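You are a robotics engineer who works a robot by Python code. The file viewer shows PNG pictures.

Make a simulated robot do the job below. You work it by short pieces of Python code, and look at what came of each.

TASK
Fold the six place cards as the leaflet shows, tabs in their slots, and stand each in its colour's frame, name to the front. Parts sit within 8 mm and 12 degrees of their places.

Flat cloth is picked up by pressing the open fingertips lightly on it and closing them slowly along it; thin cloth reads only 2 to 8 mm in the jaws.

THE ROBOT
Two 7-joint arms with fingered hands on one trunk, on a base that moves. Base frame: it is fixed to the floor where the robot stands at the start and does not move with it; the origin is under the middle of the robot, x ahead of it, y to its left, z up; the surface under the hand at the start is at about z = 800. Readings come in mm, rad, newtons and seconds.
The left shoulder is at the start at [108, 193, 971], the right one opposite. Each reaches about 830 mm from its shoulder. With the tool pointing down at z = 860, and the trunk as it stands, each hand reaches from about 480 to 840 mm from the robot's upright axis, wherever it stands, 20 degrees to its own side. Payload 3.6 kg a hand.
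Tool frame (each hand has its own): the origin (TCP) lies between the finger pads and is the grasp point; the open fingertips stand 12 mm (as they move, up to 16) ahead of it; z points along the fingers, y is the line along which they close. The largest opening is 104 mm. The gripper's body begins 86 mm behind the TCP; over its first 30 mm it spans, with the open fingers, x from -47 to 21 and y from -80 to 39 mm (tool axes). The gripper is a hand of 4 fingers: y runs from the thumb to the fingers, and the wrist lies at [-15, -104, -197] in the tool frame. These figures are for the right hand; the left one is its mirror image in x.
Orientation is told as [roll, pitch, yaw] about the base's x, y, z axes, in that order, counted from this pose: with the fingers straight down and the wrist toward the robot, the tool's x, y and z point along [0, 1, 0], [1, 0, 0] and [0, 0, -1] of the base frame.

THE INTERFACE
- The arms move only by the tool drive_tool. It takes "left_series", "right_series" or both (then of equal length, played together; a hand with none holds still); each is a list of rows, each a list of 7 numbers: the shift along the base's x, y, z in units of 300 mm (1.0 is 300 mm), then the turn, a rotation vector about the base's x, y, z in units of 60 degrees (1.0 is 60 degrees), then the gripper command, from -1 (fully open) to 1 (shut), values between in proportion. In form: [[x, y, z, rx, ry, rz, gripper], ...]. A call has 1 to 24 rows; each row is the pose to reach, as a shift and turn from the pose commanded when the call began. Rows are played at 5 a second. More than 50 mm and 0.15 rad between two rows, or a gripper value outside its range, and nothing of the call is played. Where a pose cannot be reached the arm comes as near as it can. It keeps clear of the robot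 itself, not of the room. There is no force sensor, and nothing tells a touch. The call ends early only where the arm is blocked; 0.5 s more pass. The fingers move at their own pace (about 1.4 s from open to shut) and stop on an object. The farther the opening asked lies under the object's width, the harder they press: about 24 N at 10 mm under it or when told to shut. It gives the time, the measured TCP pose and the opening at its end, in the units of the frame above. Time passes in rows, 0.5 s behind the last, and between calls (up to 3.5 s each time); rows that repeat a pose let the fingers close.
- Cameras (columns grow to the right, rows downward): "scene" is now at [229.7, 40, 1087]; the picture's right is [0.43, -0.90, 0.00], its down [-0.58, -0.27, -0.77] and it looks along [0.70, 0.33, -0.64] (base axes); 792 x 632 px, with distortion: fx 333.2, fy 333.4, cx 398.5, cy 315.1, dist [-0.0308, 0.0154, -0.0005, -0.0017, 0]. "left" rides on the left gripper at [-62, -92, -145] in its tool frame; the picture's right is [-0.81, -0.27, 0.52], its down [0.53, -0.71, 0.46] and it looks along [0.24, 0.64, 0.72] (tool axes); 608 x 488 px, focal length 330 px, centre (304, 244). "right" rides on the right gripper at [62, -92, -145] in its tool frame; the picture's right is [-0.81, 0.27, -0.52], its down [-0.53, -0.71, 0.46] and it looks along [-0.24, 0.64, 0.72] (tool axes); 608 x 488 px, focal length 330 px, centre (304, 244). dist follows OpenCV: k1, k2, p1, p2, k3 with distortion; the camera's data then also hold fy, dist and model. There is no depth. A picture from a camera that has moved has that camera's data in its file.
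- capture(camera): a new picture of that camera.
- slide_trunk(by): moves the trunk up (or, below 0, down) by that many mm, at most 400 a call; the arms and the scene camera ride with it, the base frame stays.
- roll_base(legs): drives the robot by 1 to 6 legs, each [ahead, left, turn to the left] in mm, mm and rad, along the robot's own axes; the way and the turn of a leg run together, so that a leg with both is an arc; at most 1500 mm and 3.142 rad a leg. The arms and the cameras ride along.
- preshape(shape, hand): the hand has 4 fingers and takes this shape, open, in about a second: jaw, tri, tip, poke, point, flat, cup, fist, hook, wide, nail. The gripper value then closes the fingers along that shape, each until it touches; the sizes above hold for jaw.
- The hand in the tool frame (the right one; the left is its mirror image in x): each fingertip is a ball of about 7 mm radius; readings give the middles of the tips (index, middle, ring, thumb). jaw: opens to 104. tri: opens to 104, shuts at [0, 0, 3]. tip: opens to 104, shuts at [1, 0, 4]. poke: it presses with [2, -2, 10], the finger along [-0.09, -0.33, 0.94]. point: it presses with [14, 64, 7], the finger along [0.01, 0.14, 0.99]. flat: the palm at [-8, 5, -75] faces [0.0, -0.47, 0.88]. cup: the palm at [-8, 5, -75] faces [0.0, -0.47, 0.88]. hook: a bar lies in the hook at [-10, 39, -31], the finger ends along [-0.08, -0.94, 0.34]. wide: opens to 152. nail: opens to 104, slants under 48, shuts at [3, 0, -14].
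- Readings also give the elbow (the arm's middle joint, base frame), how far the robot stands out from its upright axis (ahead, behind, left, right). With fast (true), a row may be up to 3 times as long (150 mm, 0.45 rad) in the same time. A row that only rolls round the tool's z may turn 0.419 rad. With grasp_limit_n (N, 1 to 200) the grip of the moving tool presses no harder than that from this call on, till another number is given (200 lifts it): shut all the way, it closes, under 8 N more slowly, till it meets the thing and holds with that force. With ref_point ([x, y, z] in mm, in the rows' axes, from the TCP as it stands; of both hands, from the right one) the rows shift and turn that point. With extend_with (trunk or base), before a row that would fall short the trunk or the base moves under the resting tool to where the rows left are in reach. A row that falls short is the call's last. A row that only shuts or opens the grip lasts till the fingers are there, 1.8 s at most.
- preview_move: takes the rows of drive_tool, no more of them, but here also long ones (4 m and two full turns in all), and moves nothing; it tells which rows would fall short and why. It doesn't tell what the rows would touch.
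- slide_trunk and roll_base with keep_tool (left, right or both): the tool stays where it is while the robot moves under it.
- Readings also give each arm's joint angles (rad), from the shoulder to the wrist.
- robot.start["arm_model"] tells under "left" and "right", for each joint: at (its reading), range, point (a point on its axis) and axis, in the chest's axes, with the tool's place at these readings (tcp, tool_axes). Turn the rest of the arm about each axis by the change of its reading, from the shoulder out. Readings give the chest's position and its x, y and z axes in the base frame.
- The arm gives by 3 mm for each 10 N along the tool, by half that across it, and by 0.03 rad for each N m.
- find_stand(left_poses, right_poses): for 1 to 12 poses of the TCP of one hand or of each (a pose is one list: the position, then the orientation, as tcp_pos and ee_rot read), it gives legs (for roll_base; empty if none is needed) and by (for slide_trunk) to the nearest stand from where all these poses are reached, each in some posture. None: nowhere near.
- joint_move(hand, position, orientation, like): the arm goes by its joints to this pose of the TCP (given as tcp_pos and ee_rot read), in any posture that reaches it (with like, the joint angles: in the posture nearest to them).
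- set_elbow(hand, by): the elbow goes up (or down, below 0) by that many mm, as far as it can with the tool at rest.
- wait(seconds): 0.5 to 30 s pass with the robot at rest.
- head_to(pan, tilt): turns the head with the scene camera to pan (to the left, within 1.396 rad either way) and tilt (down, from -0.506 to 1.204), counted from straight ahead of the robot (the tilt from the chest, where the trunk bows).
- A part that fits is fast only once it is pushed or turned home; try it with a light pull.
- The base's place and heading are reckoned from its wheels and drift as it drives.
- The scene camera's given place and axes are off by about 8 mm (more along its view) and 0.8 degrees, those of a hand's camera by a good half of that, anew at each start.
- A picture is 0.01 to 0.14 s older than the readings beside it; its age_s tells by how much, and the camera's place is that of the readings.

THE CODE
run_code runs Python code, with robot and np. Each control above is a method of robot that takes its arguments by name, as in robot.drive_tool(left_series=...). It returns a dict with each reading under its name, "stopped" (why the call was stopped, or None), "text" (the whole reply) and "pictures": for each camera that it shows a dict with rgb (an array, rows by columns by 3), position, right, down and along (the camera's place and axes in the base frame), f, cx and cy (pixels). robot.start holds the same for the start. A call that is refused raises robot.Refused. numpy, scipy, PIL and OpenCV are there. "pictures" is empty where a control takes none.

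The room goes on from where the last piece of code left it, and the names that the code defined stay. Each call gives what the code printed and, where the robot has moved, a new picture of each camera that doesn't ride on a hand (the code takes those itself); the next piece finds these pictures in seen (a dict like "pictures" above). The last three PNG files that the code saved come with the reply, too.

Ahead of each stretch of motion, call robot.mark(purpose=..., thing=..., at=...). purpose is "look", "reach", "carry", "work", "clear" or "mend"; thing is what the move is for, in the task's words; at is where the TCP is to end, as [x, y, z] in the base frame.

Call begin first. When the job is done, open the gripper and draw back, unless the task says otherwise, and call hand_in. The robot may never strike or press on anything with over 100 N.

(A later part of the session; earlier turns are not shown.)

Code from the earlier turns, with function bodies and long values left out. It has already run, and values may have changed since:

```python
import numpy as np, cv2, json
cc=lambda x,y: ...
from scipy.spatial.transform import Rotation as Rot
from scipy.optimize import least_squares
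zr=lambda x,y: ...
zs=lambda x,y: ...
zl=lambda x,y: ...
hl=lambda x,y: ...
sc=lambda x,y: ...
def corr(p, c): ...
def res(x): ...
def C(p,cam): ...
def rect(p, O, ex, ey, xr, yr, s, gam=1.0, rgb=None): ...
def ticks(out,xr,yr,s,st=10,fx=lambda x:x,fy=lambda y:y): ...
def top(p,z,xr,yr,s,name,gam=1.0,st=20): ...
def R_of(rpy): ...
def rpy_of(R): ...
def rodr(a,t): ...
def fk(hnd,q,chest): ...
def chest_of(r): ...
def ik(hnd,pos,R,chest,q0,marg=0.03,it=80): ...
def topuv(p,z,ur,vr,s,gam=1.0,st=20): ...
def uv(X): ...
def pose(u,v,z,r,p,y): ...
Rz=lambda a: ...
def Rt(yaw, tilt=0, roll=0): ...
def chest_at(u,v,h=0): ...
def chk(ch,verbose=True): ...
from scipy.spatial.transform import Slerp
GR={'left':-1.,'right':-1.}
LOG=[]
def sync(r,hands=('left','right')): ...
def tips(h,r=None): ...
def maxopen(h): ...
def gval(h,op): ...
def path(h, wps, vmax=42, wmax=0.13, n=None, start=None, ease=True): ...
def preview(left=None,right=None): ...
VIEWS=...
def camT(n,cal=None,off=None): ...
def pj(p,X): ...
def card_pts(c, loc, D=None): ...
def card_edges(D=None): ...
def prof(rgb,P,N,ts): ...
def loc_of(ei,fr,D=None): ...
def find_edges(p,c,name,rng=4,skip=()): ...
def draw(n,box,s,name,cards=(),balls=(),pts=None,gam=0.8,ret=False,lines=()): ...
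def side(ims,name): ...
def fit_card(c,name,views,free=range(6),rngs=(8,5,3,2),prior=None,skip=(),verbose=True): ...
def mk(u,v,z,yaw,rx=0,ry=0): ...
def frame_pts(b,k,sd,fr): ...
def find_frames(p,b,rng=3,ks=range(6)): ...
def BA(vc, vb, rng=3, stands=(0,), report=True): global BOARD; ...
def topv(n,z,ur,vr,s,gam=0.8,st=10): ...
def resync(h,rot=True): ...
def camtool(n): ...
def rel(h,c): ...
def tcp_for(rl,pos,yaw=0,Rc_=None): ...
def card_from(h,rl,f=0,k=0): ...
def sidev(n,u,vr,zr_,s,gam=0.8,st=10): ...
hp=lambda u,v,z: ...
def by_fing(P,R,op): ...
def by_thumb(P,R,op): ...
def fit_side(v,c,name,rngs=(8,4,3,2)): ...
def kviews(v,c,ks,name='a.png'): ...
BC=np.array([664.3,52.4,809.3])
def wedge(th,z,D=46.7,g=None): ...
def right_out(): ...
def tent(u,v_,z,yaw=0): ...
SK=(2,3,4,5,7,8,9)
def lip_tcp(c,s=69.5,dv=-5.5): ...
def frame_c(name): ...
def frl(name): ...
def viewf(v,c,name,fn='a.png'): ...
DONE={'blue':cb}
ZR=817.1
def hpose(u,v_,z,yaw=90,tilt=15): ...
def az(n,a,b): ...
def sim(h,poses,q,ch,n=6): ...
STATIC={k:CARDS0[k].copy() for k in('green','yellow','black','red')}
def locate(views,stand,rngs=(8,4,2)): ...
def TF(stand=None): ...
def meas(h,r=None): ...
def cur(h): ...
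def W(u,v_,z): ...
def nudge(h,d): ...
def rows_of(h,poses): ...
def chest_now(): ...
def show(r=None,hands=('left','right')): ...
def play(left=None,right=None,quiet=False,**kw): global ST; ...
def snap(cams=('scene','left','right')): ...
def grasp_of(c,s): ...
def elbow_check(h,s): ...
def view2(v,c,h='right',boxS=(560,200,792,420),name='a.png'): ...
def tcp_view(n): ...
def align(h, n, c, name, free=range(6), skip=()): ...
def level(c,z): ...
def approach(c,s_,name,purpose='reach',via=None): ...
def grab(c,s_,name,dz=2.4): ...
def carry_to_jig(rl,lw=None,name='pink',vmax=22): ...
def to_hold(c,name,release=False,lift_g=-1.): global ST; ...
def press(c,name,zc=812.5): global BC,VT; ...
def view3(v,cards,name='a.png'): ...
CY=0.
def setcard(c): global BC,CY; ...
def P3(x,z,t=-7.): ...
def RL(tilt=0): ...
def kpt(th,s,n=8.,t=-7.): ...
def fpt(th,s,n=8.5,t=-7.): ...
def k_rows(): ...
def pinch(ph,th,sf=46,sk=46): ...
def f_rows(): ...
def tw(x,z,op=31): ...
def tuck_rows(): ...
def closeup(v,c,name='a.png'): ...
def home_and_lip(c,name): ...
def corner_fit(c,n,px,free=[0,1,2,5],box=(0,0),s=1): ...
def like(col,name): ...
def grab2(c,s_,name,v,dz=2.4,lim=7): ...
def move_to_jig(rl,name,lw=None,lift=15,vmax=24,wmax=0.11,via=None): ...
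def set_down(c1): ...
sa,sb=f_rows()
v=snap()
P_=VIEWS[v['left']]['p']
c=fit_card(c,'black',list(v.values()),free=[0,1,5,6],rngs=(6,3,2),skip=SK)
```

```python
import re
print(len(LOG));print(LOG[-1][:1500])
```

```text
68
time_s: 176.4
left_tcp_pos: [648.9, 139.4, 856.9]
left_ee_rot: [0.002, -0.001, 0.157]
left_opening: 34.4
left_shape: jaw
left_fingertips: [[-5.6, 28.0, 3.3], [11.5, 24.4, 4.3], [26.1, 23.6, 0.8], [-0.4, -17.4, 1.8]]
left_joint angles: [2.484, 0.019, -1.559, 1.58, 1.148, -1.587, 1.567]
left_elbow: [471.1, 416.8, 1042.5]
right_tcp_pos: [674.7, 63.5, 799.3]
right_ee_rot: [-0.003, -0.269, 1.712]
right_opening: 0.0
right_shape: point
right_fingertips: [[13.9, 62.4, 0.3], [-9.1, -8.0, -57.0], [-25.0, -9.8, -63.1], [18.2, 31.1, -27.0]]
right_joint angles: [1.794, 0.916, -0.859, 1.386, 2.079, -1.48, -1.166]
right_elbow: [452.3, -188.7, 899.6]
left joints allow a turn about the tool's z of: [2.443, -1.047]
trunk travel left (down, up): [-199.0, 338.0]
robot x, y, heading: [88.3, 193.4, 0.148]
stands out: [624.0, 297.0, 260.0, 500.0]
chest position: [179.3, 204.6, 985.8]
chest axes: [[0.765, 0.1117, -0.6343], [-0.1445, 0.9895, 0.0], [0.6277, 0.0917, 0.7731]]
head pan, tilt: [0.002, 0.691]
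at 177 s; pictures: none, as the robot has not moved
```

```python
M_,t_=TF()
for i,t in enumerate(LOG):
    d={l.split(':')[0]:l.split(':',1)[1] for l in t.split('\n') if ':' in l}
    try:
        p=np.array(json.loads(d['left_tcp_pos']));f=np.array(json.loads(d['left_fingertips']))
        print(i,d['time_s'],(M_@p+t_).round(1),d['left_opening'],f[:,1],f[:,2])
    except Exception as e: print(i,e)
```

```text
0  5.4 [ 517.7  467.4 1098.2]  103.8 [ 58.2  59.3  59.8 -58.7] [2.8 3.2 1.2 2.6]
1  8.9 [ 518.   467.3 1097.9]  103.8 [ 58.2  59.3  59.8 -58.7] [2.8 3.2 1.2 2.6]
2  9.6 [ 517.9  467.2 1097.9]  103.8 [ 58.2  59.3  59.8 -58.7] [2.8 3.2 1.2 2.6]
3  11.7 [ 517.9  467.3 1097.9]  103.8 [ 58.2  59.3  59.8 -58.7] [2.8 3.2 1.2 2.6]
4  14.4 [ 517.9  467.2 1098. ]  103.8 [ 58.2  59.3  59.8 -58.7] [2.8 3.2 1.2 2.6]
5  16.5 [ 518.   467.3 1097.9]  103.8 [ 58.2  59.3  59.8 -58.7] [2.8 3.2 1.2 2.6]
6  18.0 [ 517.9  467.3 1097.9]  103.8 [ 58.2  59.3  59.8 -58.7] [2.8 3.2 1.2 2.6]
7  21.5 [ 518.   467.3 1097.8]  103.8 [ 58.2  59.3  59.8 -58.7] [2.8 3.2 1.2 2.6]
8  22.9 [ 517.7  467.2 1098. ]  103.8 [ 58.2  59.3  59.8 -58.7] [2.8 3.2 1.2 2.6]
9  26.9 [728.9  49.9 854.6]  56.6 [ 35.8  34.7  36.2 -35.5] [ 3.4  4.2 -0.1  3.5]
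10  30.0 [685.2  45.3 863.1]  56.7 [ 35.8  36.1  36.2 -35.5] [ 3.4  4.3 -0.1  3.5]
11  31.9 [636.9  44.9 856.8]  57.1 [ 35.8  36.1  34.7 -35.5] [3.4 4.3 0.  3.5]
12  33.4 [661.4  48.7 888.3]  56.3 [ 34.4  34.8  34.7 -35.5] [4.  3.8 0.  3.5]
13  35.0 [588.5  46.2 831.3]  59.0 [ 37.   37.3  36.9 -38.3] [4.3 3.7 0.8 3.6]
14  38.1 [683.   46.4 879. ]  96.0 [ 57.2  59.8  59.8 -65.8] [ 2.5  3.6  0.2 -0.8]
15  43.5 [663.3  47.  857.4]  21.2 [  6.8  12.2  16.  -16.5] [0.  0.9 0.3 3.3]
16  47.0 [662.7  46.6 856.5]  31.5 [ 23.6  23.1  23.4 -23.3] [4.  4.2 0.6 2.7]
17  49.8 [660.8  46.5 842. ]  31.2 [ 21.4  20.6  18.1 -22. ] [ 2.9  1.9 -0.2  1.7]
18  50.9 [661.9  47.7 842.4]  31.7 [ 20.5  22.1  16.8 -24. ] [4.2 3.2 0.5 3.2]
19  51.9 [666.   47.  842.1]  30.6 [ 20.1  20.5  15.9 -25. ] [ 3.3  4.7 -0.1  3.3]
20  54.1 [669.6  46.6 840.7]  24.9 [ 15.3  16.   13.4 -25.4] [4.6 3.3 1.4 3.7]
21  55.7 [669.7  47.3 840. ]  35.2 [ 20.3  20.7  18.4 -31.4] [4.  3.  1.1 3.2]
22  57.0 [663.6  47.6 846.9]  34.1 [ 23.8  25.3  24.  -25.4] [4.4 3.8 0.1 2.5]
23  58.5 [663.5  46.3 848.3]  16.9 [ 15.3  14.8  12.  -17.7] [4.1 4.3 1.  3.2]
24  60.0 [663.4  46.2 848. ]  17.3 [ 15.3  14.8  11.4 -17.7] [4.1 4.3 0.4 3.2]
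25  61.2 [663.3  47.1 877.2]  12.2 [  9.9  13.6  10.7 -11.7] [ 3.2  2.6 -0.3  2.4]
26  63.3 [666.3  48.  870.3]  27.9 [ 20.3  21.8  21.4 -21.8] [3.4 3.  0.2 3.2]
27  64.6 [666.5  47.  869.5]  2.6 [  5.7   5.1   8.1 -11.6] [ 3.9  3.7 -0.1  2.5]
28  66.1 [664.2  47.9 899.4]  0.0 [ 3.7  2.2  0.6 -8.8] [4.3 3.  0.5 3.3]
29  69.3 [676.6 419.3 887.4]  0.0 [ 3.   2.2  0.  -8.6] [3.8 3.  0.6 2.6]
30  70.3 [673.9 417.5 881.6]  0.0 [ 4.1  2.2  0.  -9.7] [3.  3.  0.6 1.4]
31  73.0 [680.9 418.2 925.5]  28.2 [ 20.   20.8  21.  -22.5] [3.9 3.4 0.1 2.9]
32  73.9 [678.7 417.5 923.8]  28.2 [ 20.   20.8  21.  -22.5] [3.9 3.4 0.1 2.9]
33  80.4 [707.  519.3 924.7]  28.2 [ 20.   20.8  21.  -22.5] [3.9 3.4 0.1 2.9]
34  82.4 [707.1 519.4 924.7]  28.2 [ 20.   20.8  21.  -22.5] [3.9 3.4 0.1 2.9]
35  84.3 [707.2 519.2 924.7]  28.2 [ 20.   20.8  21.  -22.5] [3.9 3.4 0.1 2.9]
36  86.8 [707.3 519.4 924.6]  28.2 [ 20.   20.8  21.  -22.5] [3.9 3.4 0.1 2.9]
37  89.3 [707.2 519.4 924.6]  28.2 [ 20.   20.8  21.  -22.5] [3.9 3.4 0.1 2.9]
38  92.4 [691.7 248.3 942. ]  54.6 [ 34.   35.   35.9 -35.9] [3.7 3.4 0.2 2.9]
39  95.3 [691.7 248.5 942. ]  54.6 [ 34.   35.   35.9 -35.9] [3.7 3.4 0.2 2.9]
40  97.8 [691.8 248.6 941.9]  54.6 [ 34.   35.   35.9 -35.9] [3.7 3.4 0.2 2.9]
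41  98.9 [691.8 248.4 941.9]  54.6 [ 34.   35.   35.9 -35.9] [3.7 3.4 0.2 2.9]
42  102.5 [691.7 248.4 942. ]  54.6 [ 34.   35.   35.9 -35.9] [3.7 3.4 0.2 2.9]
43  104.2 [691.9 248.6 941.8]  54.6 [ 34.   35.   35.9 -35.9] [3.7 3.4 0.2 2.9]
44  108.3 [731.2  45.4 856.8]  54.6 [ 34.   35.   35.9 -35.9] [3.7 3.4 0.2 2.9]
45  113.4 [659.1  50.6 890.6]  55.3 [ 34.2  35.   35.9 -35.9] [4.3 3.4 0.2 2.9]
46  117.5 [684.6  50.4 880.1]  94.9 [ 58.2  59.6  58.9 -65.3] [ 3.   4.3  0.8 -1.3]
47  121.3 [663.3  48.7 858.5]  55.1 [ 16.5  18.6  17.1 -38.9] [3.3 3.2 0.5 5.2]
48  124.4 [663.6  48.8 858.1]  31.1 [ 22.   21.8  22.5 -24.2] [4.1 3.7 0.8 2.2]
49  126.7 [670.1  47.6 842.6]  28.9 [ 22.   21.8  22.5 -26.7] [4.1 3.7 0.8 3.9]
50  127.8 [668.5  48.8 842.9]  23.2 [ 16.2  17.5  13.9 -24.2] [ 3.9  3.4 -0.3  3.1]
51  130.7 [668.4  51.1 872.5]  39.8 [ 27.3  28.2  28.  -28.6] [4.1 3.8 1.6 3.2]
52  134.0 [666.4  49.  851.6]  16.1 [ 14.3  14.8  10.8 -17.2] [ 4.4  3.6 -0.3  3. ]
53  136.8 [669.7  50.2 869.7]  39.1 [ 27.5  27.   26.6 -28.2] [3.2 4.3 0.2 3.2]
54  139.1 [668.3  51.5 871.7]  0.1 [ 4.1  5.1  3.9 -7.8] [3.3 3.9 0.6 2.5]
55  140.5 [668.4  59.7 898.2]  0.1 [ 4.7  5.1  1.7 -7.8] [3.8 3.9 1.1 2.5]
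56  142.4 [672.  169.3 888.9]  0.1 [ 4.7  5.1  1.7 -7.8] [3.8 3.9 1.1 2.5]
57  143.5 [672.  168.7 882.2]  0.1 [ 4.7  4.3  2.2 -7.8] [3.8 3.1 0.2 2.5]
58  146.8 [689.6 197.1 945. ]  54.5 [ 34.1  34.6  34.7 -36.4] [4.6 3.  0.3 3.4]
59  149.3 [689.7 197.2 944.6]  54.6 [ 34.1  34.6  34.7 -36.4] [4.6 3.  0.3 3.4]
60  151.8 [689.6 197.2 944.7]  54.6 [ 34.1  34.6  34.7 -36.4] [4.6 3.  0.3 3.4]
61  154.9 [688.9 198.  944.8]  54.6 [ 34.1  34.6  34.7 -36.4] [4.6 3.  0.3 3.4]
62  157.0 [688.8 198.  944.9]  54.6 [ 34.1  34.6  34.7 -36.4] [4.6 3.  0.3 3.4]
63  158.5 [689.  198.2 944.7]  54.6 [ 34.1  34.6  34.7 -36.4] [4.6 3.  0.3 3.4]
64  162.9 [728.8  49.1 854.9]  54.6 [ 34.1  34.6  34.7 -36.4] [4.6 3.  0.3 3.4]
65  168.0 [662.2  48.3 889.8]  56.2 [ 34.3  34.6  36.4 -36.4] [4.4 3.  0.7 3.4]
66  172.1 [681.9  47.4 880. ]  94.9 [ 56.2  59.8  57.9 -66.3] [ 3.4  4.3  0.1 -0.6]
67  176.4 [662.   46.4 856.9]  34.4 [ 28.   24.4  23.6 -17.4] [3.3 4.3 0.8 1.8]
at 177 s; pictures: none, as the robot has not moved
```

```python
play(left=[tw(-1,46,29)]*3)
v=snap();c[6]=np.radians(109);c[7]=np.radians(112)
c=fit_card(c,'black',list(v.values()),free=[0,1,5,6],rngs=(10,6,3,2),skip=SK)
view3(v,[c],'/tmp/a.png')
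```

```text
left tcp [662.   46.4 857.2] err [-0.1 -1.5  1. ] rot [ 0.1 -0.1 -0.3] open 25.2 jaw elbow [ 526.  346. 1043.]
   tips [[682.1, 41.5, 852.9], [682.6, 57.8, 853.3], [682.9, 73.4, 856.2], [647.1, 45.7, 855.2]]  tool [[-5.2, 20.0, 4.3], [11.1, 20.7, 3.9], [26.7, 21.2, 1.1], [-0.5, -14.9, 2.0]]
{'scene': 'S66', 'left': 'L66', 'right': 'R66'}
black [663.7  54.9 809. ] rot [0.  0.  0.2] F,K [116.1 112. ] {'S66': 36, 'L66': 25, 'R66': 32} med res 0.41
at 179 s; pictures: scene, a.png
```

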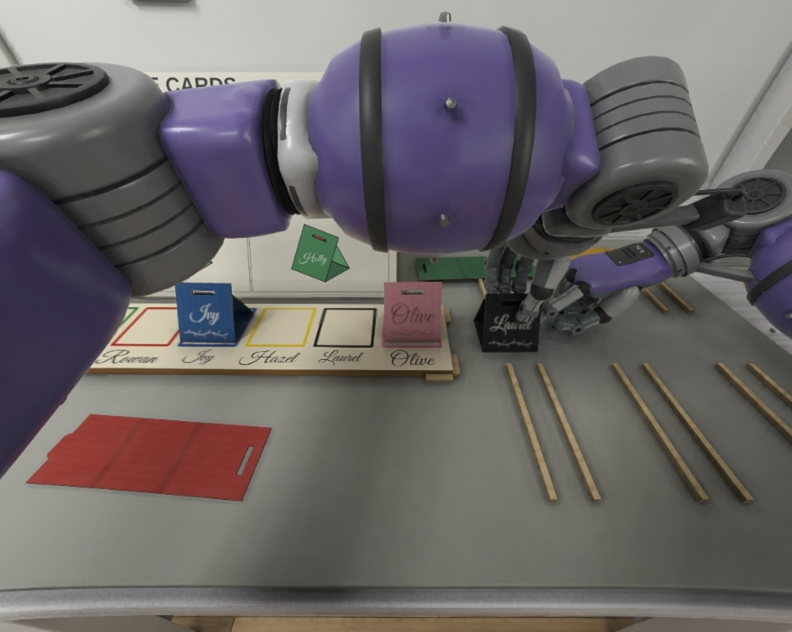

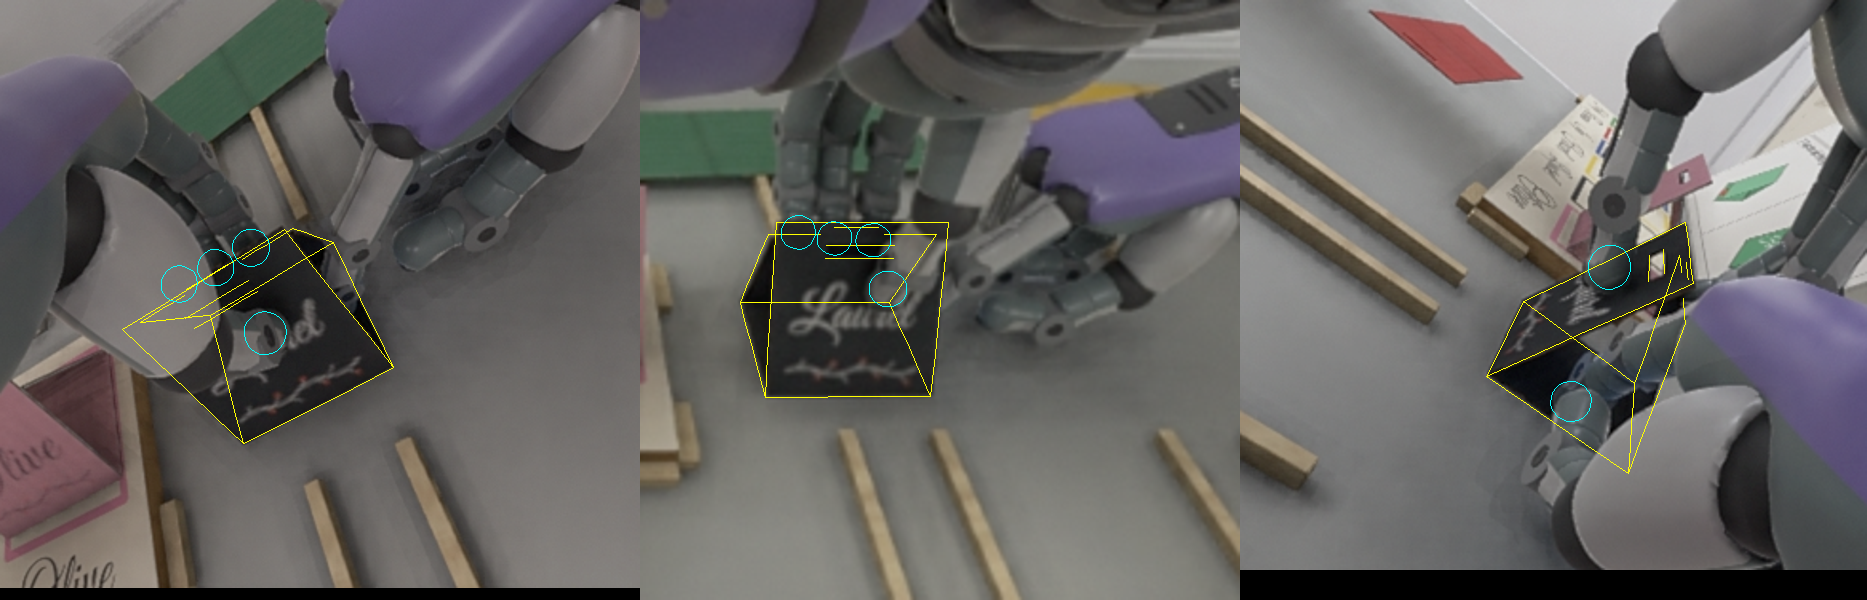

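```python
play(left=[tw(-1,46,32)]*3)
v=snap();c[6]=np.radians(108);c[7]=np.radians(112)
c=fit_card(c,'black',list(v.values()),free=[0,1,5,6],rngs=(10,6,3,2),skip=SK)
view3(v,[c],'/tmp/a.png')
```

```text
left tcp [662.   46.5 857.1] err [-0.1 -1.4  0.9] rot [ 0.1 -0.1 -0.3] open 28.8 jaw elbow [ 526.  346. 1043.]
   tips [[684.4, 41.9, 853.2], [683.7, 57.8, 853.1], [684.0, 73.6, 855.7], [646.0, 45.5, 856.4]]  tool [[-4.9, 22.3, 3.9], [11.0, 21.8, 4.0], [26.8, 22.3, 1.5], [-0.8, -16.0, 0.7]]
{'scene': 'S67', 'left': 'L67', 'right': 'R67'}
black [664.2  54.9 809. ] rot [0.  0.  0.5] F,K [114.5 112. ] {'S67': 41, 'L67': 28, 'R67': 32} med res 0.52
at 181 s; pictures: scene, a.png
```

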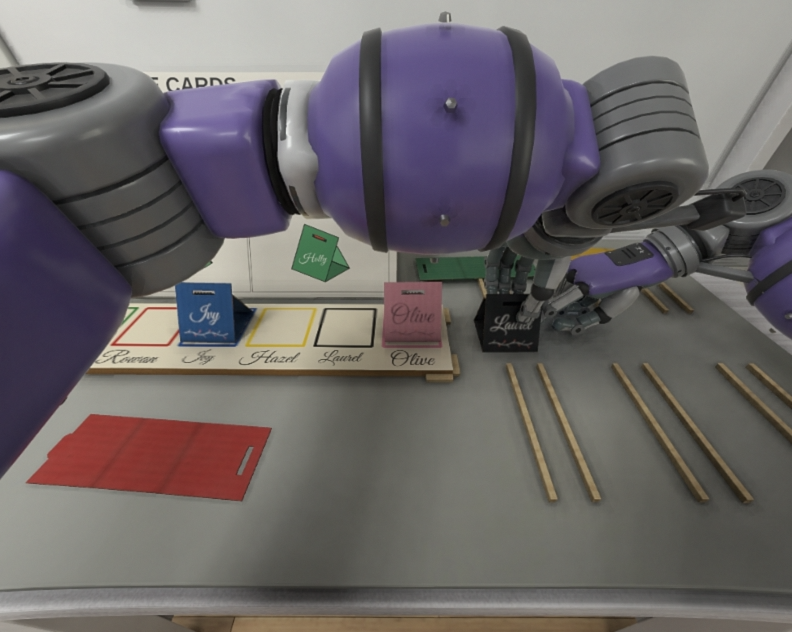

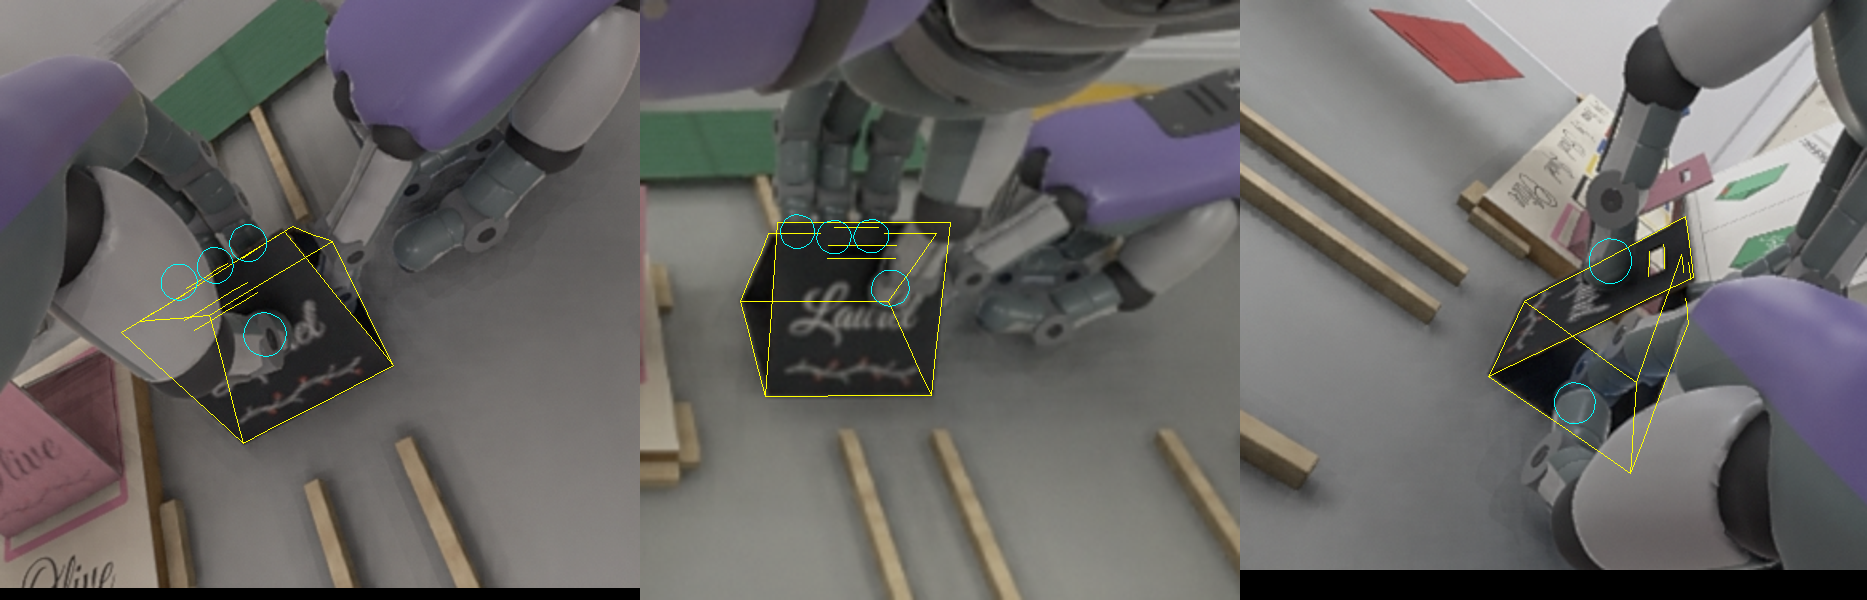

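```python
def FK_of(tp,fp):
    rt=np.hypot(tp[0]+30,tp[1]);rf=np.hypot(fp[0]-30,fp[1])
    return 180-np.degrees(np.arctan2(tp[1],tp[0]+30)-np.arcsin(8/rt)),np.degrees(np.arctan2(fp[1],fp[0]-30)+np.arcsin(8/rf))
def tipxz():
    T=(tips('left')-BC)@Rz(np.radians(CY));return T[3][[0,2]],T[:2].mean(0)[[0,2]]
def tuck2(seq=((120,108),(124.5,108.5),(125,111.5),(124.5,114.5),(122.8,117.5),(120.6,121),(118,124),(115.5,126),(115,126.5))):
    tp,fp=tipxz();print('now F,K',np.round(FK_of(tp,fp),1),tp.round(1),fp.round(1))
    p,R=cur('left');g=GR['left'];M=Rz(np.radians(CY));out=[];d=np.zeros(2)
    for K_,F_ in seq:
        d=least_squares(lambda d:np.array(FK_of(tp+d,fp+d))-[F_,K_],d).x;out.append((p+M@np.array([d[0],0,d[1]]),R,g));print(d.round(1),end=' ')
    return out
c[:2]=663.6,54.9;setcard(c);s=tuck2()
```

```text
now F,K [114.6 113.1] [-17.6  46.2] [20.4 43. ]
[-5.8 -0.2] [-6.9 -4.8] [-5.6 -7.3] [-4.1 -8.9] [-2.4 -9.6] [ -0.3 -10.5] [  1.7 -11. ] [  3.3 -11.1] [  3.6 -11.2]
at 181 s; pictures: none, as the robot has not moved
```

```python
play(left=s)
tp,fp=tipxz();print(FK_of(tp,fp))
v=snap();c[6]=np.radians(120);c[7]=np.radians(122)
c=fit_card(c,'black',list(v.values()),free=[0,1,5,6],rngs=(8,4,3,2),skip=SK)
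closeup(v,c,'/tmp/a.png')
```

```text
left tcp [663.6  46.6 844.7] err [-2.2 -1.3 -0.3] rot [ 0.1  0.  -0.3] open 28.8 jaw elbow [ 526.  349. 1040.]
   tips [[684.3, 41.4, 841.6], [685.2, 57.9, 840.7], [685.5, 73.7, 843.3], [645.4, 47.2, 842.0]]  tool [[-5.4, 20.7, 3.1], [11.0, 21.8, 4.0], [26.8, 22.3, 1.5], [0.9, -18.1, 2.7]]
(np.float64(123.96489525481743), np.float64(120.39371862840629))
{'scene': 'S68', 'left': 'L68', 'right': 'R68'}
black [664.5  54.9 809. ] rot [0.  0.  0.1] F,K [118.3 122. ] {'S68': 39, 'L68': 23, 'R68': 38} med res 0.27
at 183 s; pictures: scene, a.png
```

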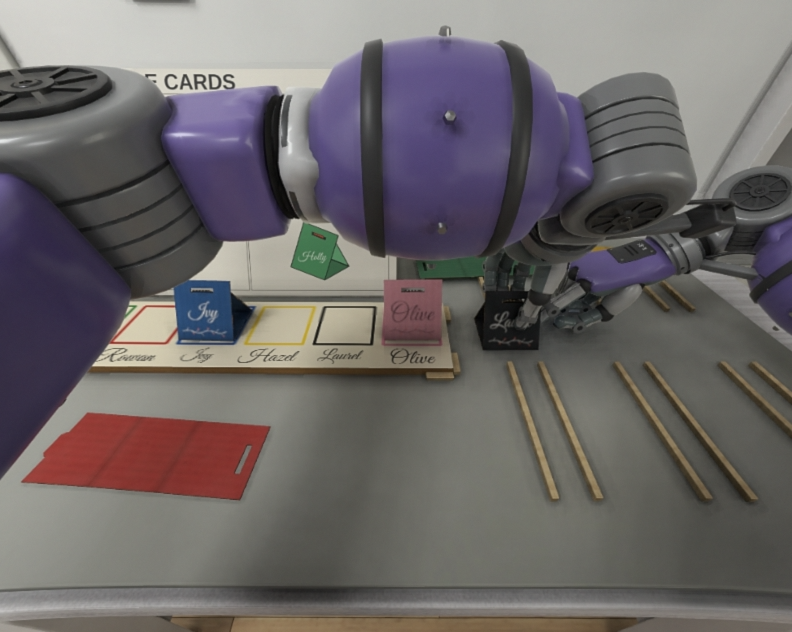

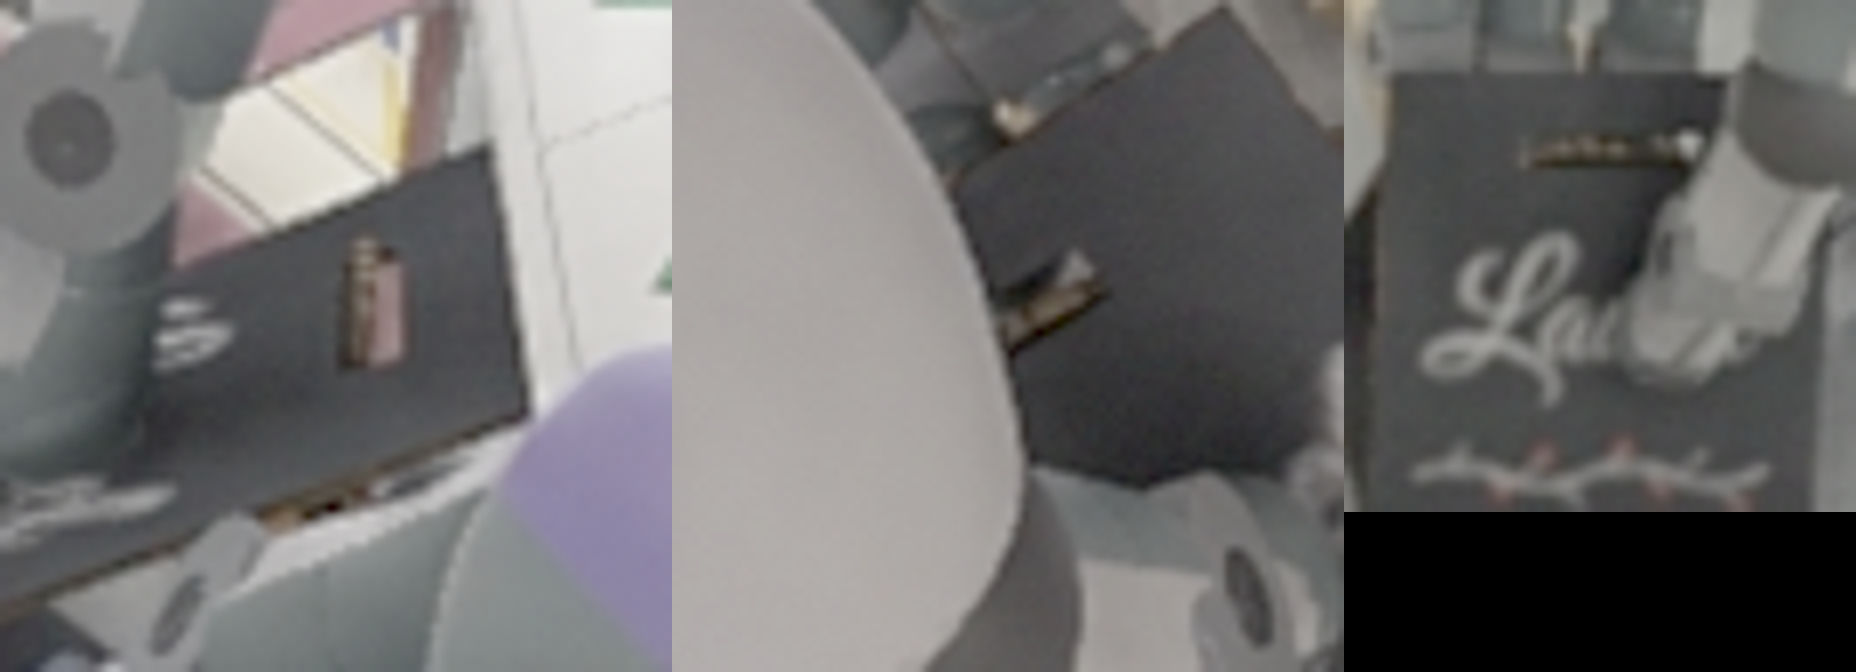

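```python
c[0]=664.0;setcard(c)
v,c=home_and_lip(c,'black')
print(lip_tcp(c)[0],cur('left')[0])
closeup(v,c,'/tmp/a.png')
```

```text
left rows 8 ik err 0.0 elbow to rack 687 [ 523.  302. 1032.] min z 1032 wrist to rack 446
right rows 7 ik err 0.2 elbow to rack 127 [ 414. -258.  913.] min z 893 wrist to rack 141
left tcp [668.9  48.3 869. ] err [ 0.2 -1.1 -1.4] rot [ 0.1 -0.1 -0.2] open 39.3 jaw elbow [ 520.  300. 1041.]
   tips [[689.9, 40.3, 852.8], [691.1, 59.0, 851.9], [693.4, 75.6, 854.2], [643.4, 48.5, 880.7]]  tool [[-8.0, 26.3, 3.6], [10.7, 27.8, 3.8], [27.3, 28.6, 0.7], [0.2, -27.9, 2.5]]
right tcp [677.7 -92.  830.2] err [0.3 0.4 0.8] rot [-0.1 -0.3 -0.2] open 0.0 point elbow [ 413. -256.  916.]
   tips [[663.5, -32.1, 846.5], [686.4, -114.4, 883.3], [702.3, -117.8, 888.8], [659.4, -68.8, 864.2]]  tool [[14.3, 62.0, -0.4], [-9.1, -8.0, -57.0], [-25.0, -9.8, -63.1], [18.2, 31.1, -27.0]]
{'scene': 'S69', 'left': 'L69', 'right': 'R69'}
black [664.4  54.8 810.2] rot [0.  0.  0.1] F,K [119. 122.] {'S69': 46, 'L69': 18, 'R69': 19} med res 0.43
[668.575  49.317 870.739] [668.669  49.414 870.444]
at 187 s; pictures: scene, a.png
```

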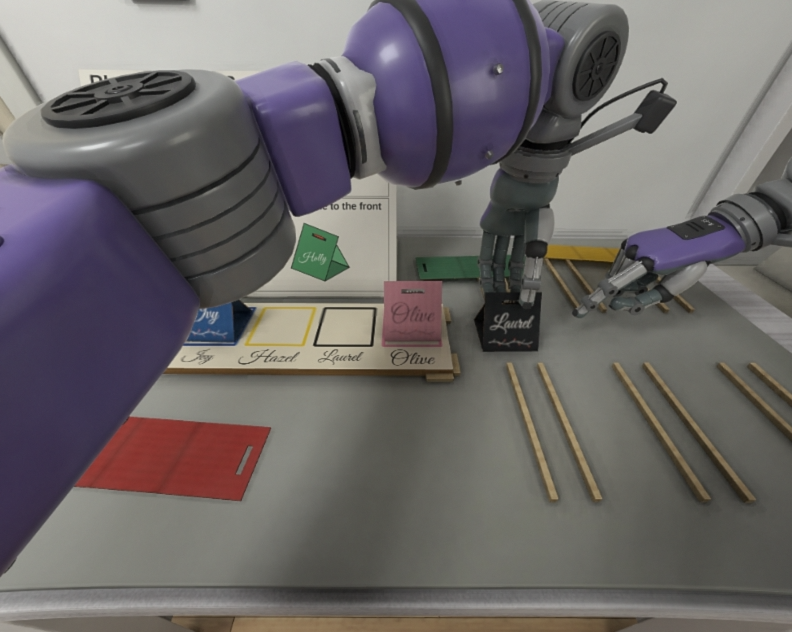

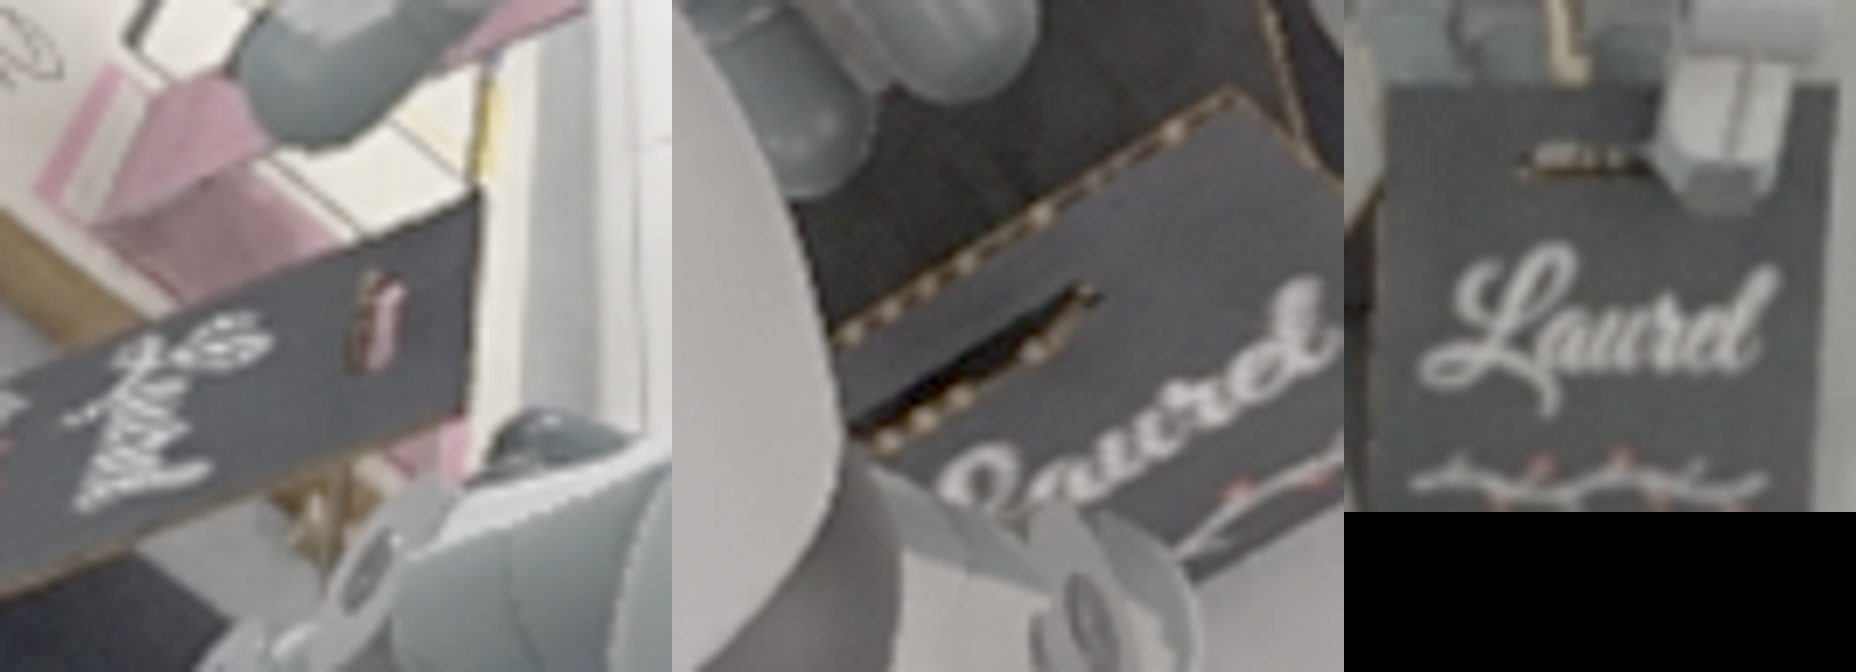

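```python
def lip_lift(c,name):
    pg,Rg=lip_tcp(c);pg=pg+[0.3,0.3,0.3]
    play(left=[(pg,Rg,gval('left',20))]+[(pg,Rg,1.0)]*4,grasp_limit_n=8,quiet=True)
    fc=frame_c(name)
    robot.mark(purpose='carry',thing=name+' place card',at=W(fc[0]+6,fc[1]-5,883))
    play(left=[(pg+[0,dv_,z],Rg,1.0) for dv_,z in ((0,4),(0,11),(0,21),(1,32),(3,40))])
    v=snap();c1=c.copy();c1[:3]+=[-3,5,40];c1[5]+=np.radians(5)
    c1=fit_card(c1,name,list(v.values()),free=range(6),rngs=(10,6,3,2),skip=SK)
    return v,c1
v,c1=lip_lift(c,'black');view3(v,[c1],'/tmp/a.png')
```

```text
left tcp [668.1  52.5 911. ] err [-0.7 -0.2 -0. ] rot [ 0.  -0.3 -0.1] open 0.0 jaw elbow [ 509.  296. 1067.]
   tips [[668.3, 46.2, 906.9], [669.5, 63.9, 906.5], [668.2, 80.4, 910.1], [657.9, 53.1, 913.3]]  tool [[-6.3, 2.2, 3.5], [11.4, 3.4, 3.2], [27.9, 0.5, 0.7], [0.6, -10.0, 3.1]]
{'scene': 'S70', 'left': 'L70', 'right': 'R70'}
black [660.7  58.3 851.2] rot [-0.4 -0.3  4.6] F,K [119. 122.] {'S70': 44, 'L70': 30, 'R70': 16} med res 0.21
at 192 s; pictures: scene, a.png
```

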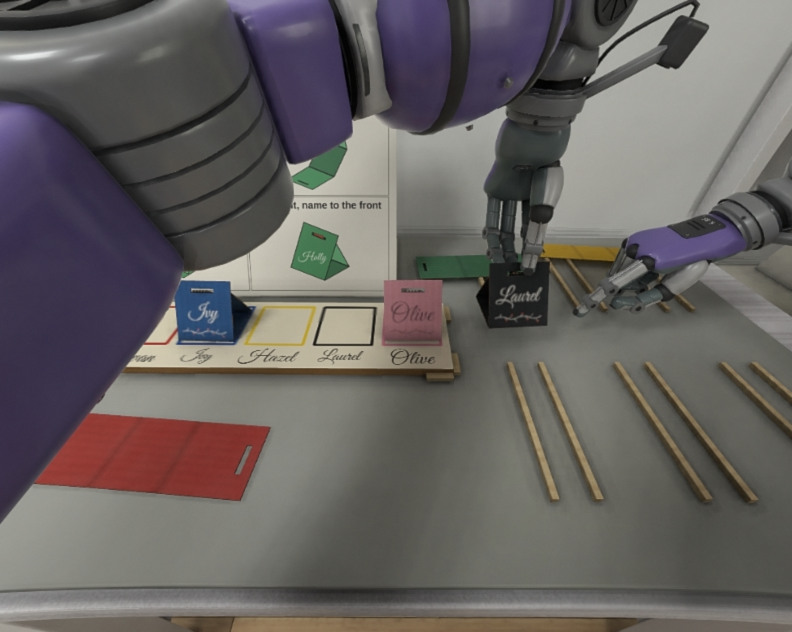

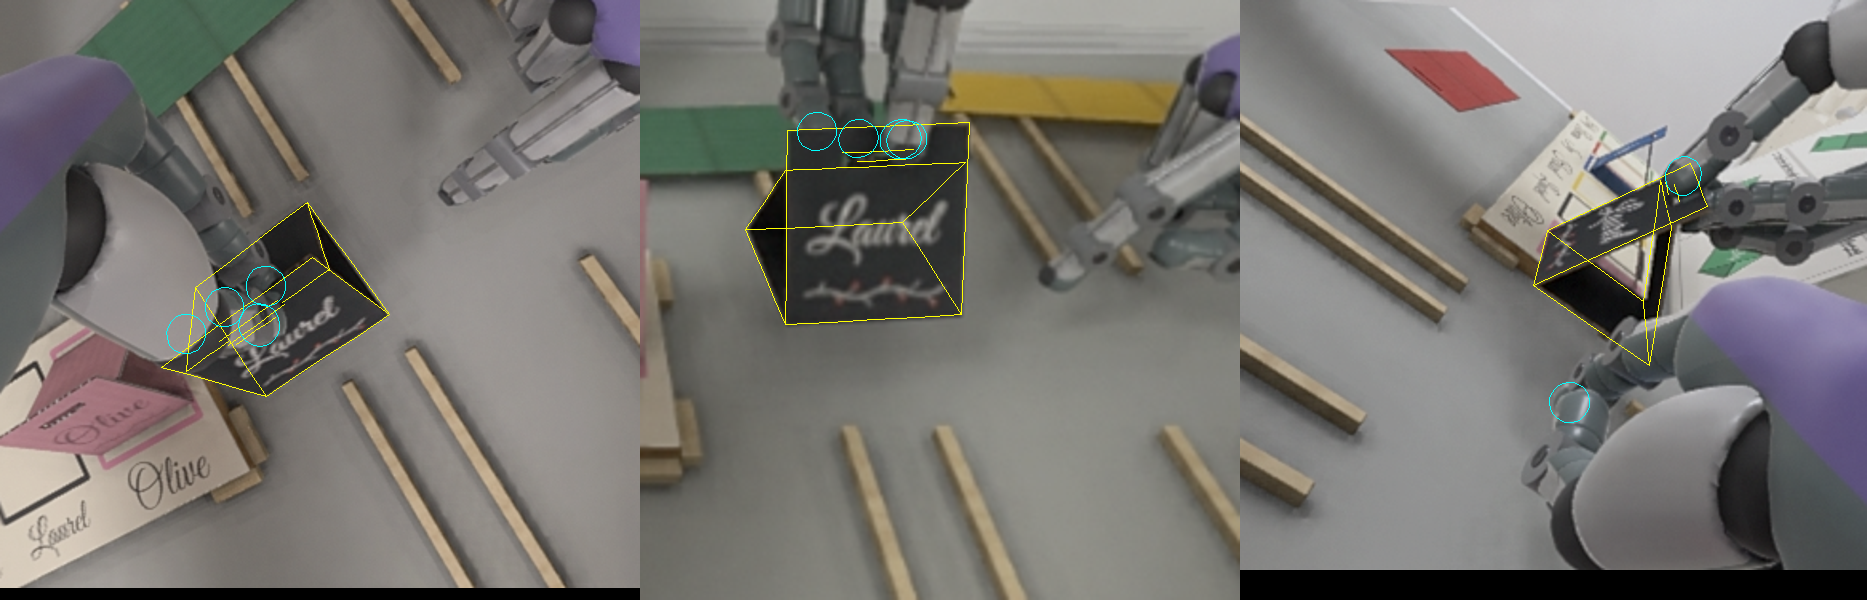

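```python
def carry_rows(c1,name,top=962):
    rl=rel('left',c1);fc=frame_c(name);pt,Rp=tcp_for(rl,fc+[0,0,1])
    p0,R0c=cur('left');mid=Slerp([0,1],Rot.from_matrix([R0c,Rp]))
    l=path('left',[((p0[0]+1,p0[1]+12,top-16),mid(.3).as_matrix(),1.),((p0[0]+2,p0[1]+50,top),mid(.6).as_matrix(),1.),((pt[0],pt[1]-32,top),Rp,1.),((pt[0],pt[1]+1,top-14),Rp,1.),(pt+[0,1,35],Rp,1.),(pt+[0,0.5,7],Rp,1.)],vmax=28,wmax=0.08)
    return rl,fc,pt,l
rl,fc,pt,l=carry_rows(c1,'black')
for p_,R_,g_ in l: print((p_+R_@rl[0]).round(),end='')
cg=fit_card(STATIC['green'],'green',[v['scene'],v['left']],free=[0,1,5],rngs=(6,3,2));cg=level(cg,ZR)
pgg,Rgg=grasp_of(cg,16);pr,Rr=cur('right');print(pgg)
r_=path('right',[(pr+[20,5,30],Rt(75,10),-1.),((790,-20,880),Rt(35,3),-1.),(pgg+[-3,-3,50],Rgg,-1.)],n=len(l))
elbow_check('left',l);elbow_check('right',r_+path('right',[(pgg,Rgg,-1.)],start=r_[-1]))
print(len(l),len(r_));preview(left=l,right=r_)
```

```text
[661.  62. 870.][662.  71. 886.][662.  91. 899.][663. 118. 902.][664. 146. 902.][666. 176. 902.][667. 205. 902.][667. 233. 901.][667. 258. 890.][667. 258. 867.][667. 258. 846.][667. 257. 829.]green [822.   60.1 817.1] rot [  0.1   0.  -85.9] F,K [0. 0.] {'S70': 76, 'L70': 73} med res 0.18
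[823.107  44.147 821.   ]
left rows 12 ik err 0.0 elbow to rack 677 [ 507.  292. 1077.] min z 1048 wrist to rack 456
right rows 15 ik err 0.0 elbow to rack 121 [ 410. -264.  931.] min z 919 wrist to rack 145
12 13
Traceback (most recent call last):
  File "code104", line 12, in <module>
    print(len(l),len(r_));preview(left=l,right=r_)
                          ~~~~~~~^^^^^^^^^^^^^^^^^
  File "code12", line 62, in preview
    print(robot.preview_move(**a)['text'])
          ~~~~~~~~~~~~~~~~~~^^^^^
Refused: give rows for one hand, or as many for the one as for the other
at 192 s; pictures: none, as the robot has not moved
```

```python
def carry_rows(c1,name,top=964,n=None):
    rl=rel('left',c1);fc=frame_c(name);pt,Rp=tcp_for(rl,fc+[0,0,1])
    p0,R0c=cur('left');mid=Slerp([0,1],Rot.from_matrix([R0c,Rp]))
    l=path('left',[((p0[0]+1,p0[1]+12,top-16),mid(.3).as_matrix(),1.),((p0[0]+2,p0[1]+50,top),mid(.6).as_matrix(),1.),((pt[0],pt[1]-28,top),Rp,1.),((pt[0],pt[1]+1,top-10),Rp,1.),(pt+[0,1,35],Rp,1.),(pt+[0,0.5,7],Rp,1.)],vmax=28,wmax=0.08,n=n)
    return rl,fc,pt,l
rl,fc,pt,l=carry_rows(c1,'black',n=14)
r_=path('right',[(pr+[20,5,30],Rt(75,10),-1.),((790,-20,880),Rt(35,3),-1.),(pgg+[-3,-3,50],Rgg,-1.)],n=len(l))
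preview(left=l,right=r_)
robot.mark(purpose='carry',thing='black place card',at=W(*pt))
play(left=l+[l[-1]],right=r_)
v=snap();c2=card_from('left',rl,c1[6],c1[7])
c2=fit_card(c2,'black',[v['scene'],v['left']],free=range(6),rngs=(6,3,2),skip=SK)
print(c2[:3]-fc)
viewf(v,c2,'black','/tmp/a.png')
```

```text
every row is in reach
left fingertips at the last pose, as now bent (base frame): [[633.0, 337.0, 884.0], [633.0, 354.0, 884.0], [632.0, 371.0, 887.0], [623.0, 342.0, 891.0]]
right fingertips at the last pose, as now bent (base frame): [[864.0, 185.0, 872.0], [801.0, 147.0, 929.0], [803.0, 132.0, 935.0], [833.0, 182.0, 899.0]]
left tcp [675.1 252.8 888.7] err [-0.1  2.3 -0.1] rot [ 0.1  0.  -0.1] open 0.0 jaw elbow [ 506.  480. 1046.]
   tips [[675.2, 247.3, 883.6], [677.3, 264.1, 884.3], [677.1, 280.7, 888.7], [665.0, 254.2, 891.1]]  tool [[-5.6, 3.0, 4.1], [11.4, 3.4, 3.2], [27.9, -0.1, 0.4], [0.6, -10.0, 3.1]]
right tcp [820.1  43.2 870.1] err [-0.   2.1 -0.9] rot [ 0.  -0.1  0.1] open 0.0 point elbow [ 504. -152.  976.]
   tips [[880.9, 62.0, 870.6], [812.7, 33.6, 927.1], [812.1, 17.6, 933.2], [849.7, 63.7, 897.1]]  tool [[14.3, 62.0, -0.4], [-9.1, -8.0, -57.0], [-25.0, -9.8, -63.1], [18.2, 31.1, -27.0]]
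{'scene': 'S71', 'left': 'L71', 'right': 'R71'}
black [667.9 259.7 828.9] rot [1.5 0.1 0.8] F,K [119. 122.] {'S71': 40, 'L71': 28} med res 0.16
[0.746 2.854 7.789]
at 195 s; pictures: scene, a.png
```

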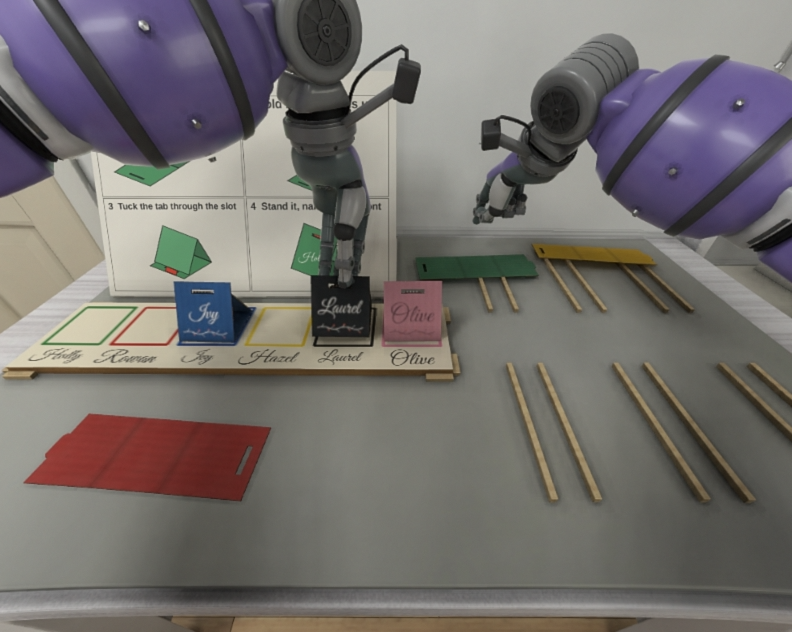

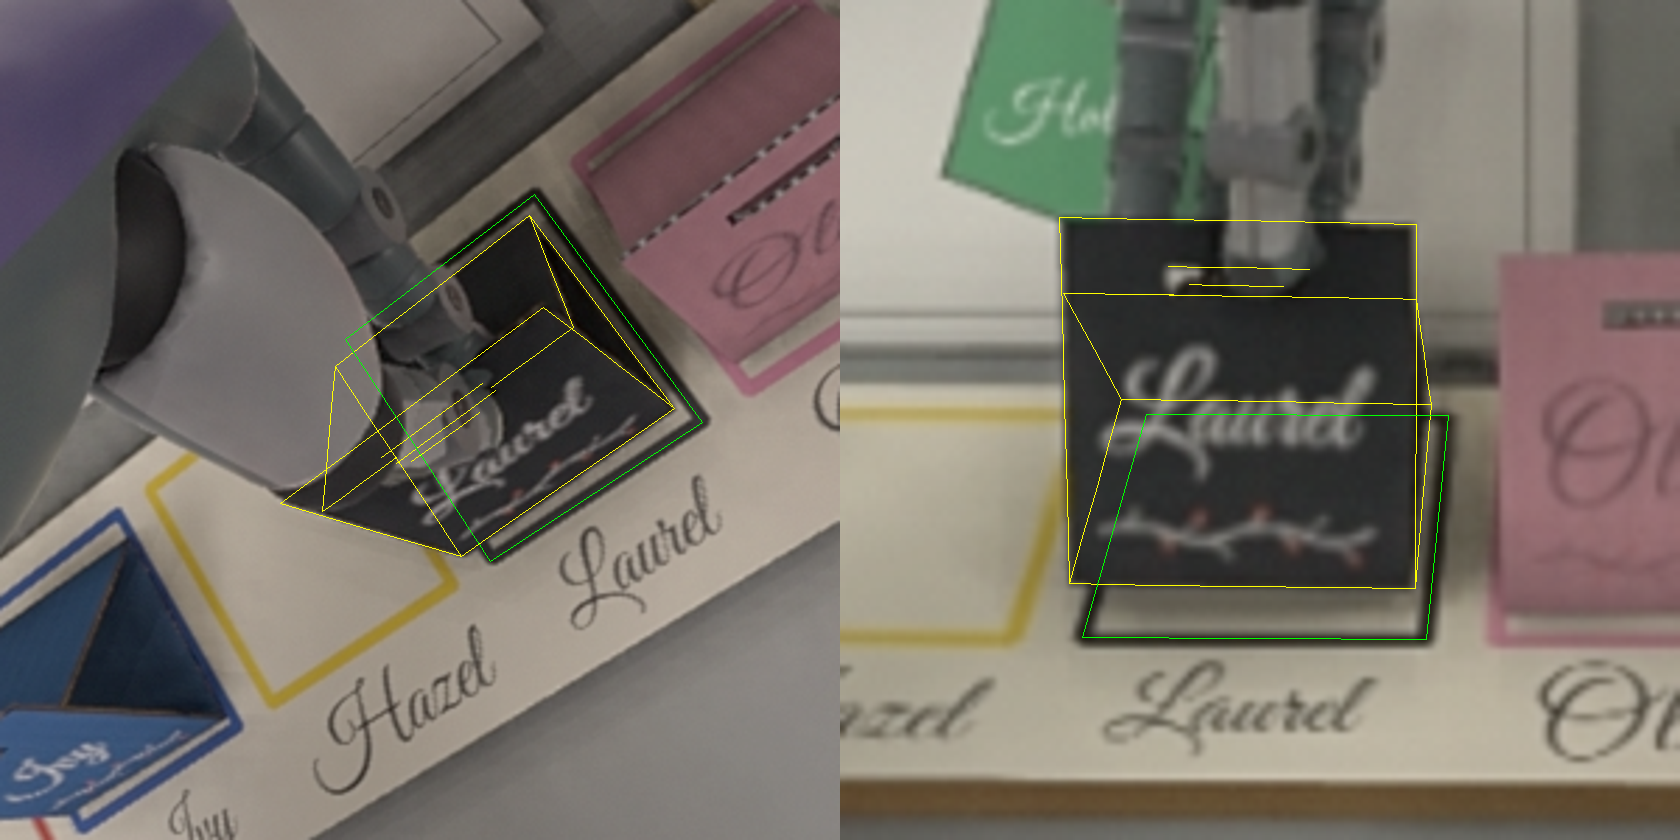

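```python
def place(c2,name,wait=(690,250,945),right=None):
    fc=frame_c(name);rl=rel('left',c2);pd,Rp=tcp_for(rl,fc+[0.3,0,0.6]);p0,R0c=cur('left');mid=Slerp([0,1],Rot.from_matrix([R0c,Rp]))
    g28=gval('left',28)
    play(left=[(p0+(pd-p0)*[.7,.7,.35],mid(.7).as_matrix(),1.),(p0+(pd-p0)*[1,1,.8],Rp,1.),(pd,Rp,1.),(pd,Rp,1.)],quiet=True)
    robot.mark(purpose='clear',thing=name+' place card',at=W(*wait))
    a=(pd,Rp,g28)
    s=[a,a]+path('left',[(pd+[8,0,18],Rp,g28),(pd+[12,0,42],Rt(-3,-20),gval('left',40)),(wait,Rt(0,0),gval('left',56))],start=a,vmax=28)
    elbow_check('left',s);play(left=s,right=right)
def check(name):
    fc=frame_c(name);v=snap();cp=fit_card(tent(fc[0],fc[1],fc[2]+1),name,[v['scene'],v['left']],free=[0,1,5,6],rngs=(6,3,2),skip=SK);print('off centre',(cp[:3]-fc).round(1));DONE[name]=cp;return v,cp
place(c2,'black')
robot.mark(purpose='reach',thing='green place card',at=W(*pgg))
ST=robot.preshape(shape='tri',hand='right');GR['right']=-1.
v,cp=check('black')
cg=fit_card(cg,'green',[v['scene'],v['right']],free=[0,1,5],rngs=(6,3,2))
viewf(v,cp,'black','/tmp/a.png')
view2(v,cg,boxS=(400,160,620,340),name='/tmp/b.png')
```

```text
left rows 8 ik err 0.0 elbow to rack 863 [ 507.  478. 1050.] min z 1042 wrist to rack 650
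left tcp [692.3 251.  946. ] err [2.3 1.  1. ] rot [-0.  -0.2 -0. ] open 54.5 jaw elbow [ 475.  526. 1075.]
   tips [[727.3, 244.3, 941.8], [727.3, 261.9, 942.2], [728.7, 279.1, 946.4], [656.2, 251.3, 942.8]]  tool [[-6.6, 35.0, 4.3], [11.0, 35.0, 3.9], [28.2, 36.4, -0.3], [0.3, -36.1, 3.1]]
{'scene': 'S72', 'left': 'L72', 'right': 'R72'}
black [665.5 256.7 822.1] rot [ 0.   0.  -4.4] F,K [121. 122.] {'S72': 45, 'L72': 37} med res 0.41
off centre [-1.6 -0.1  1. ]
green [821.   57.9 817.1] rot [  0.    0.  -85.9] F,K [0. 0.] {'S72': 107, 'R72': 82} med res 0.32
at 202 s; pictures: scene, a.png, b.png
```

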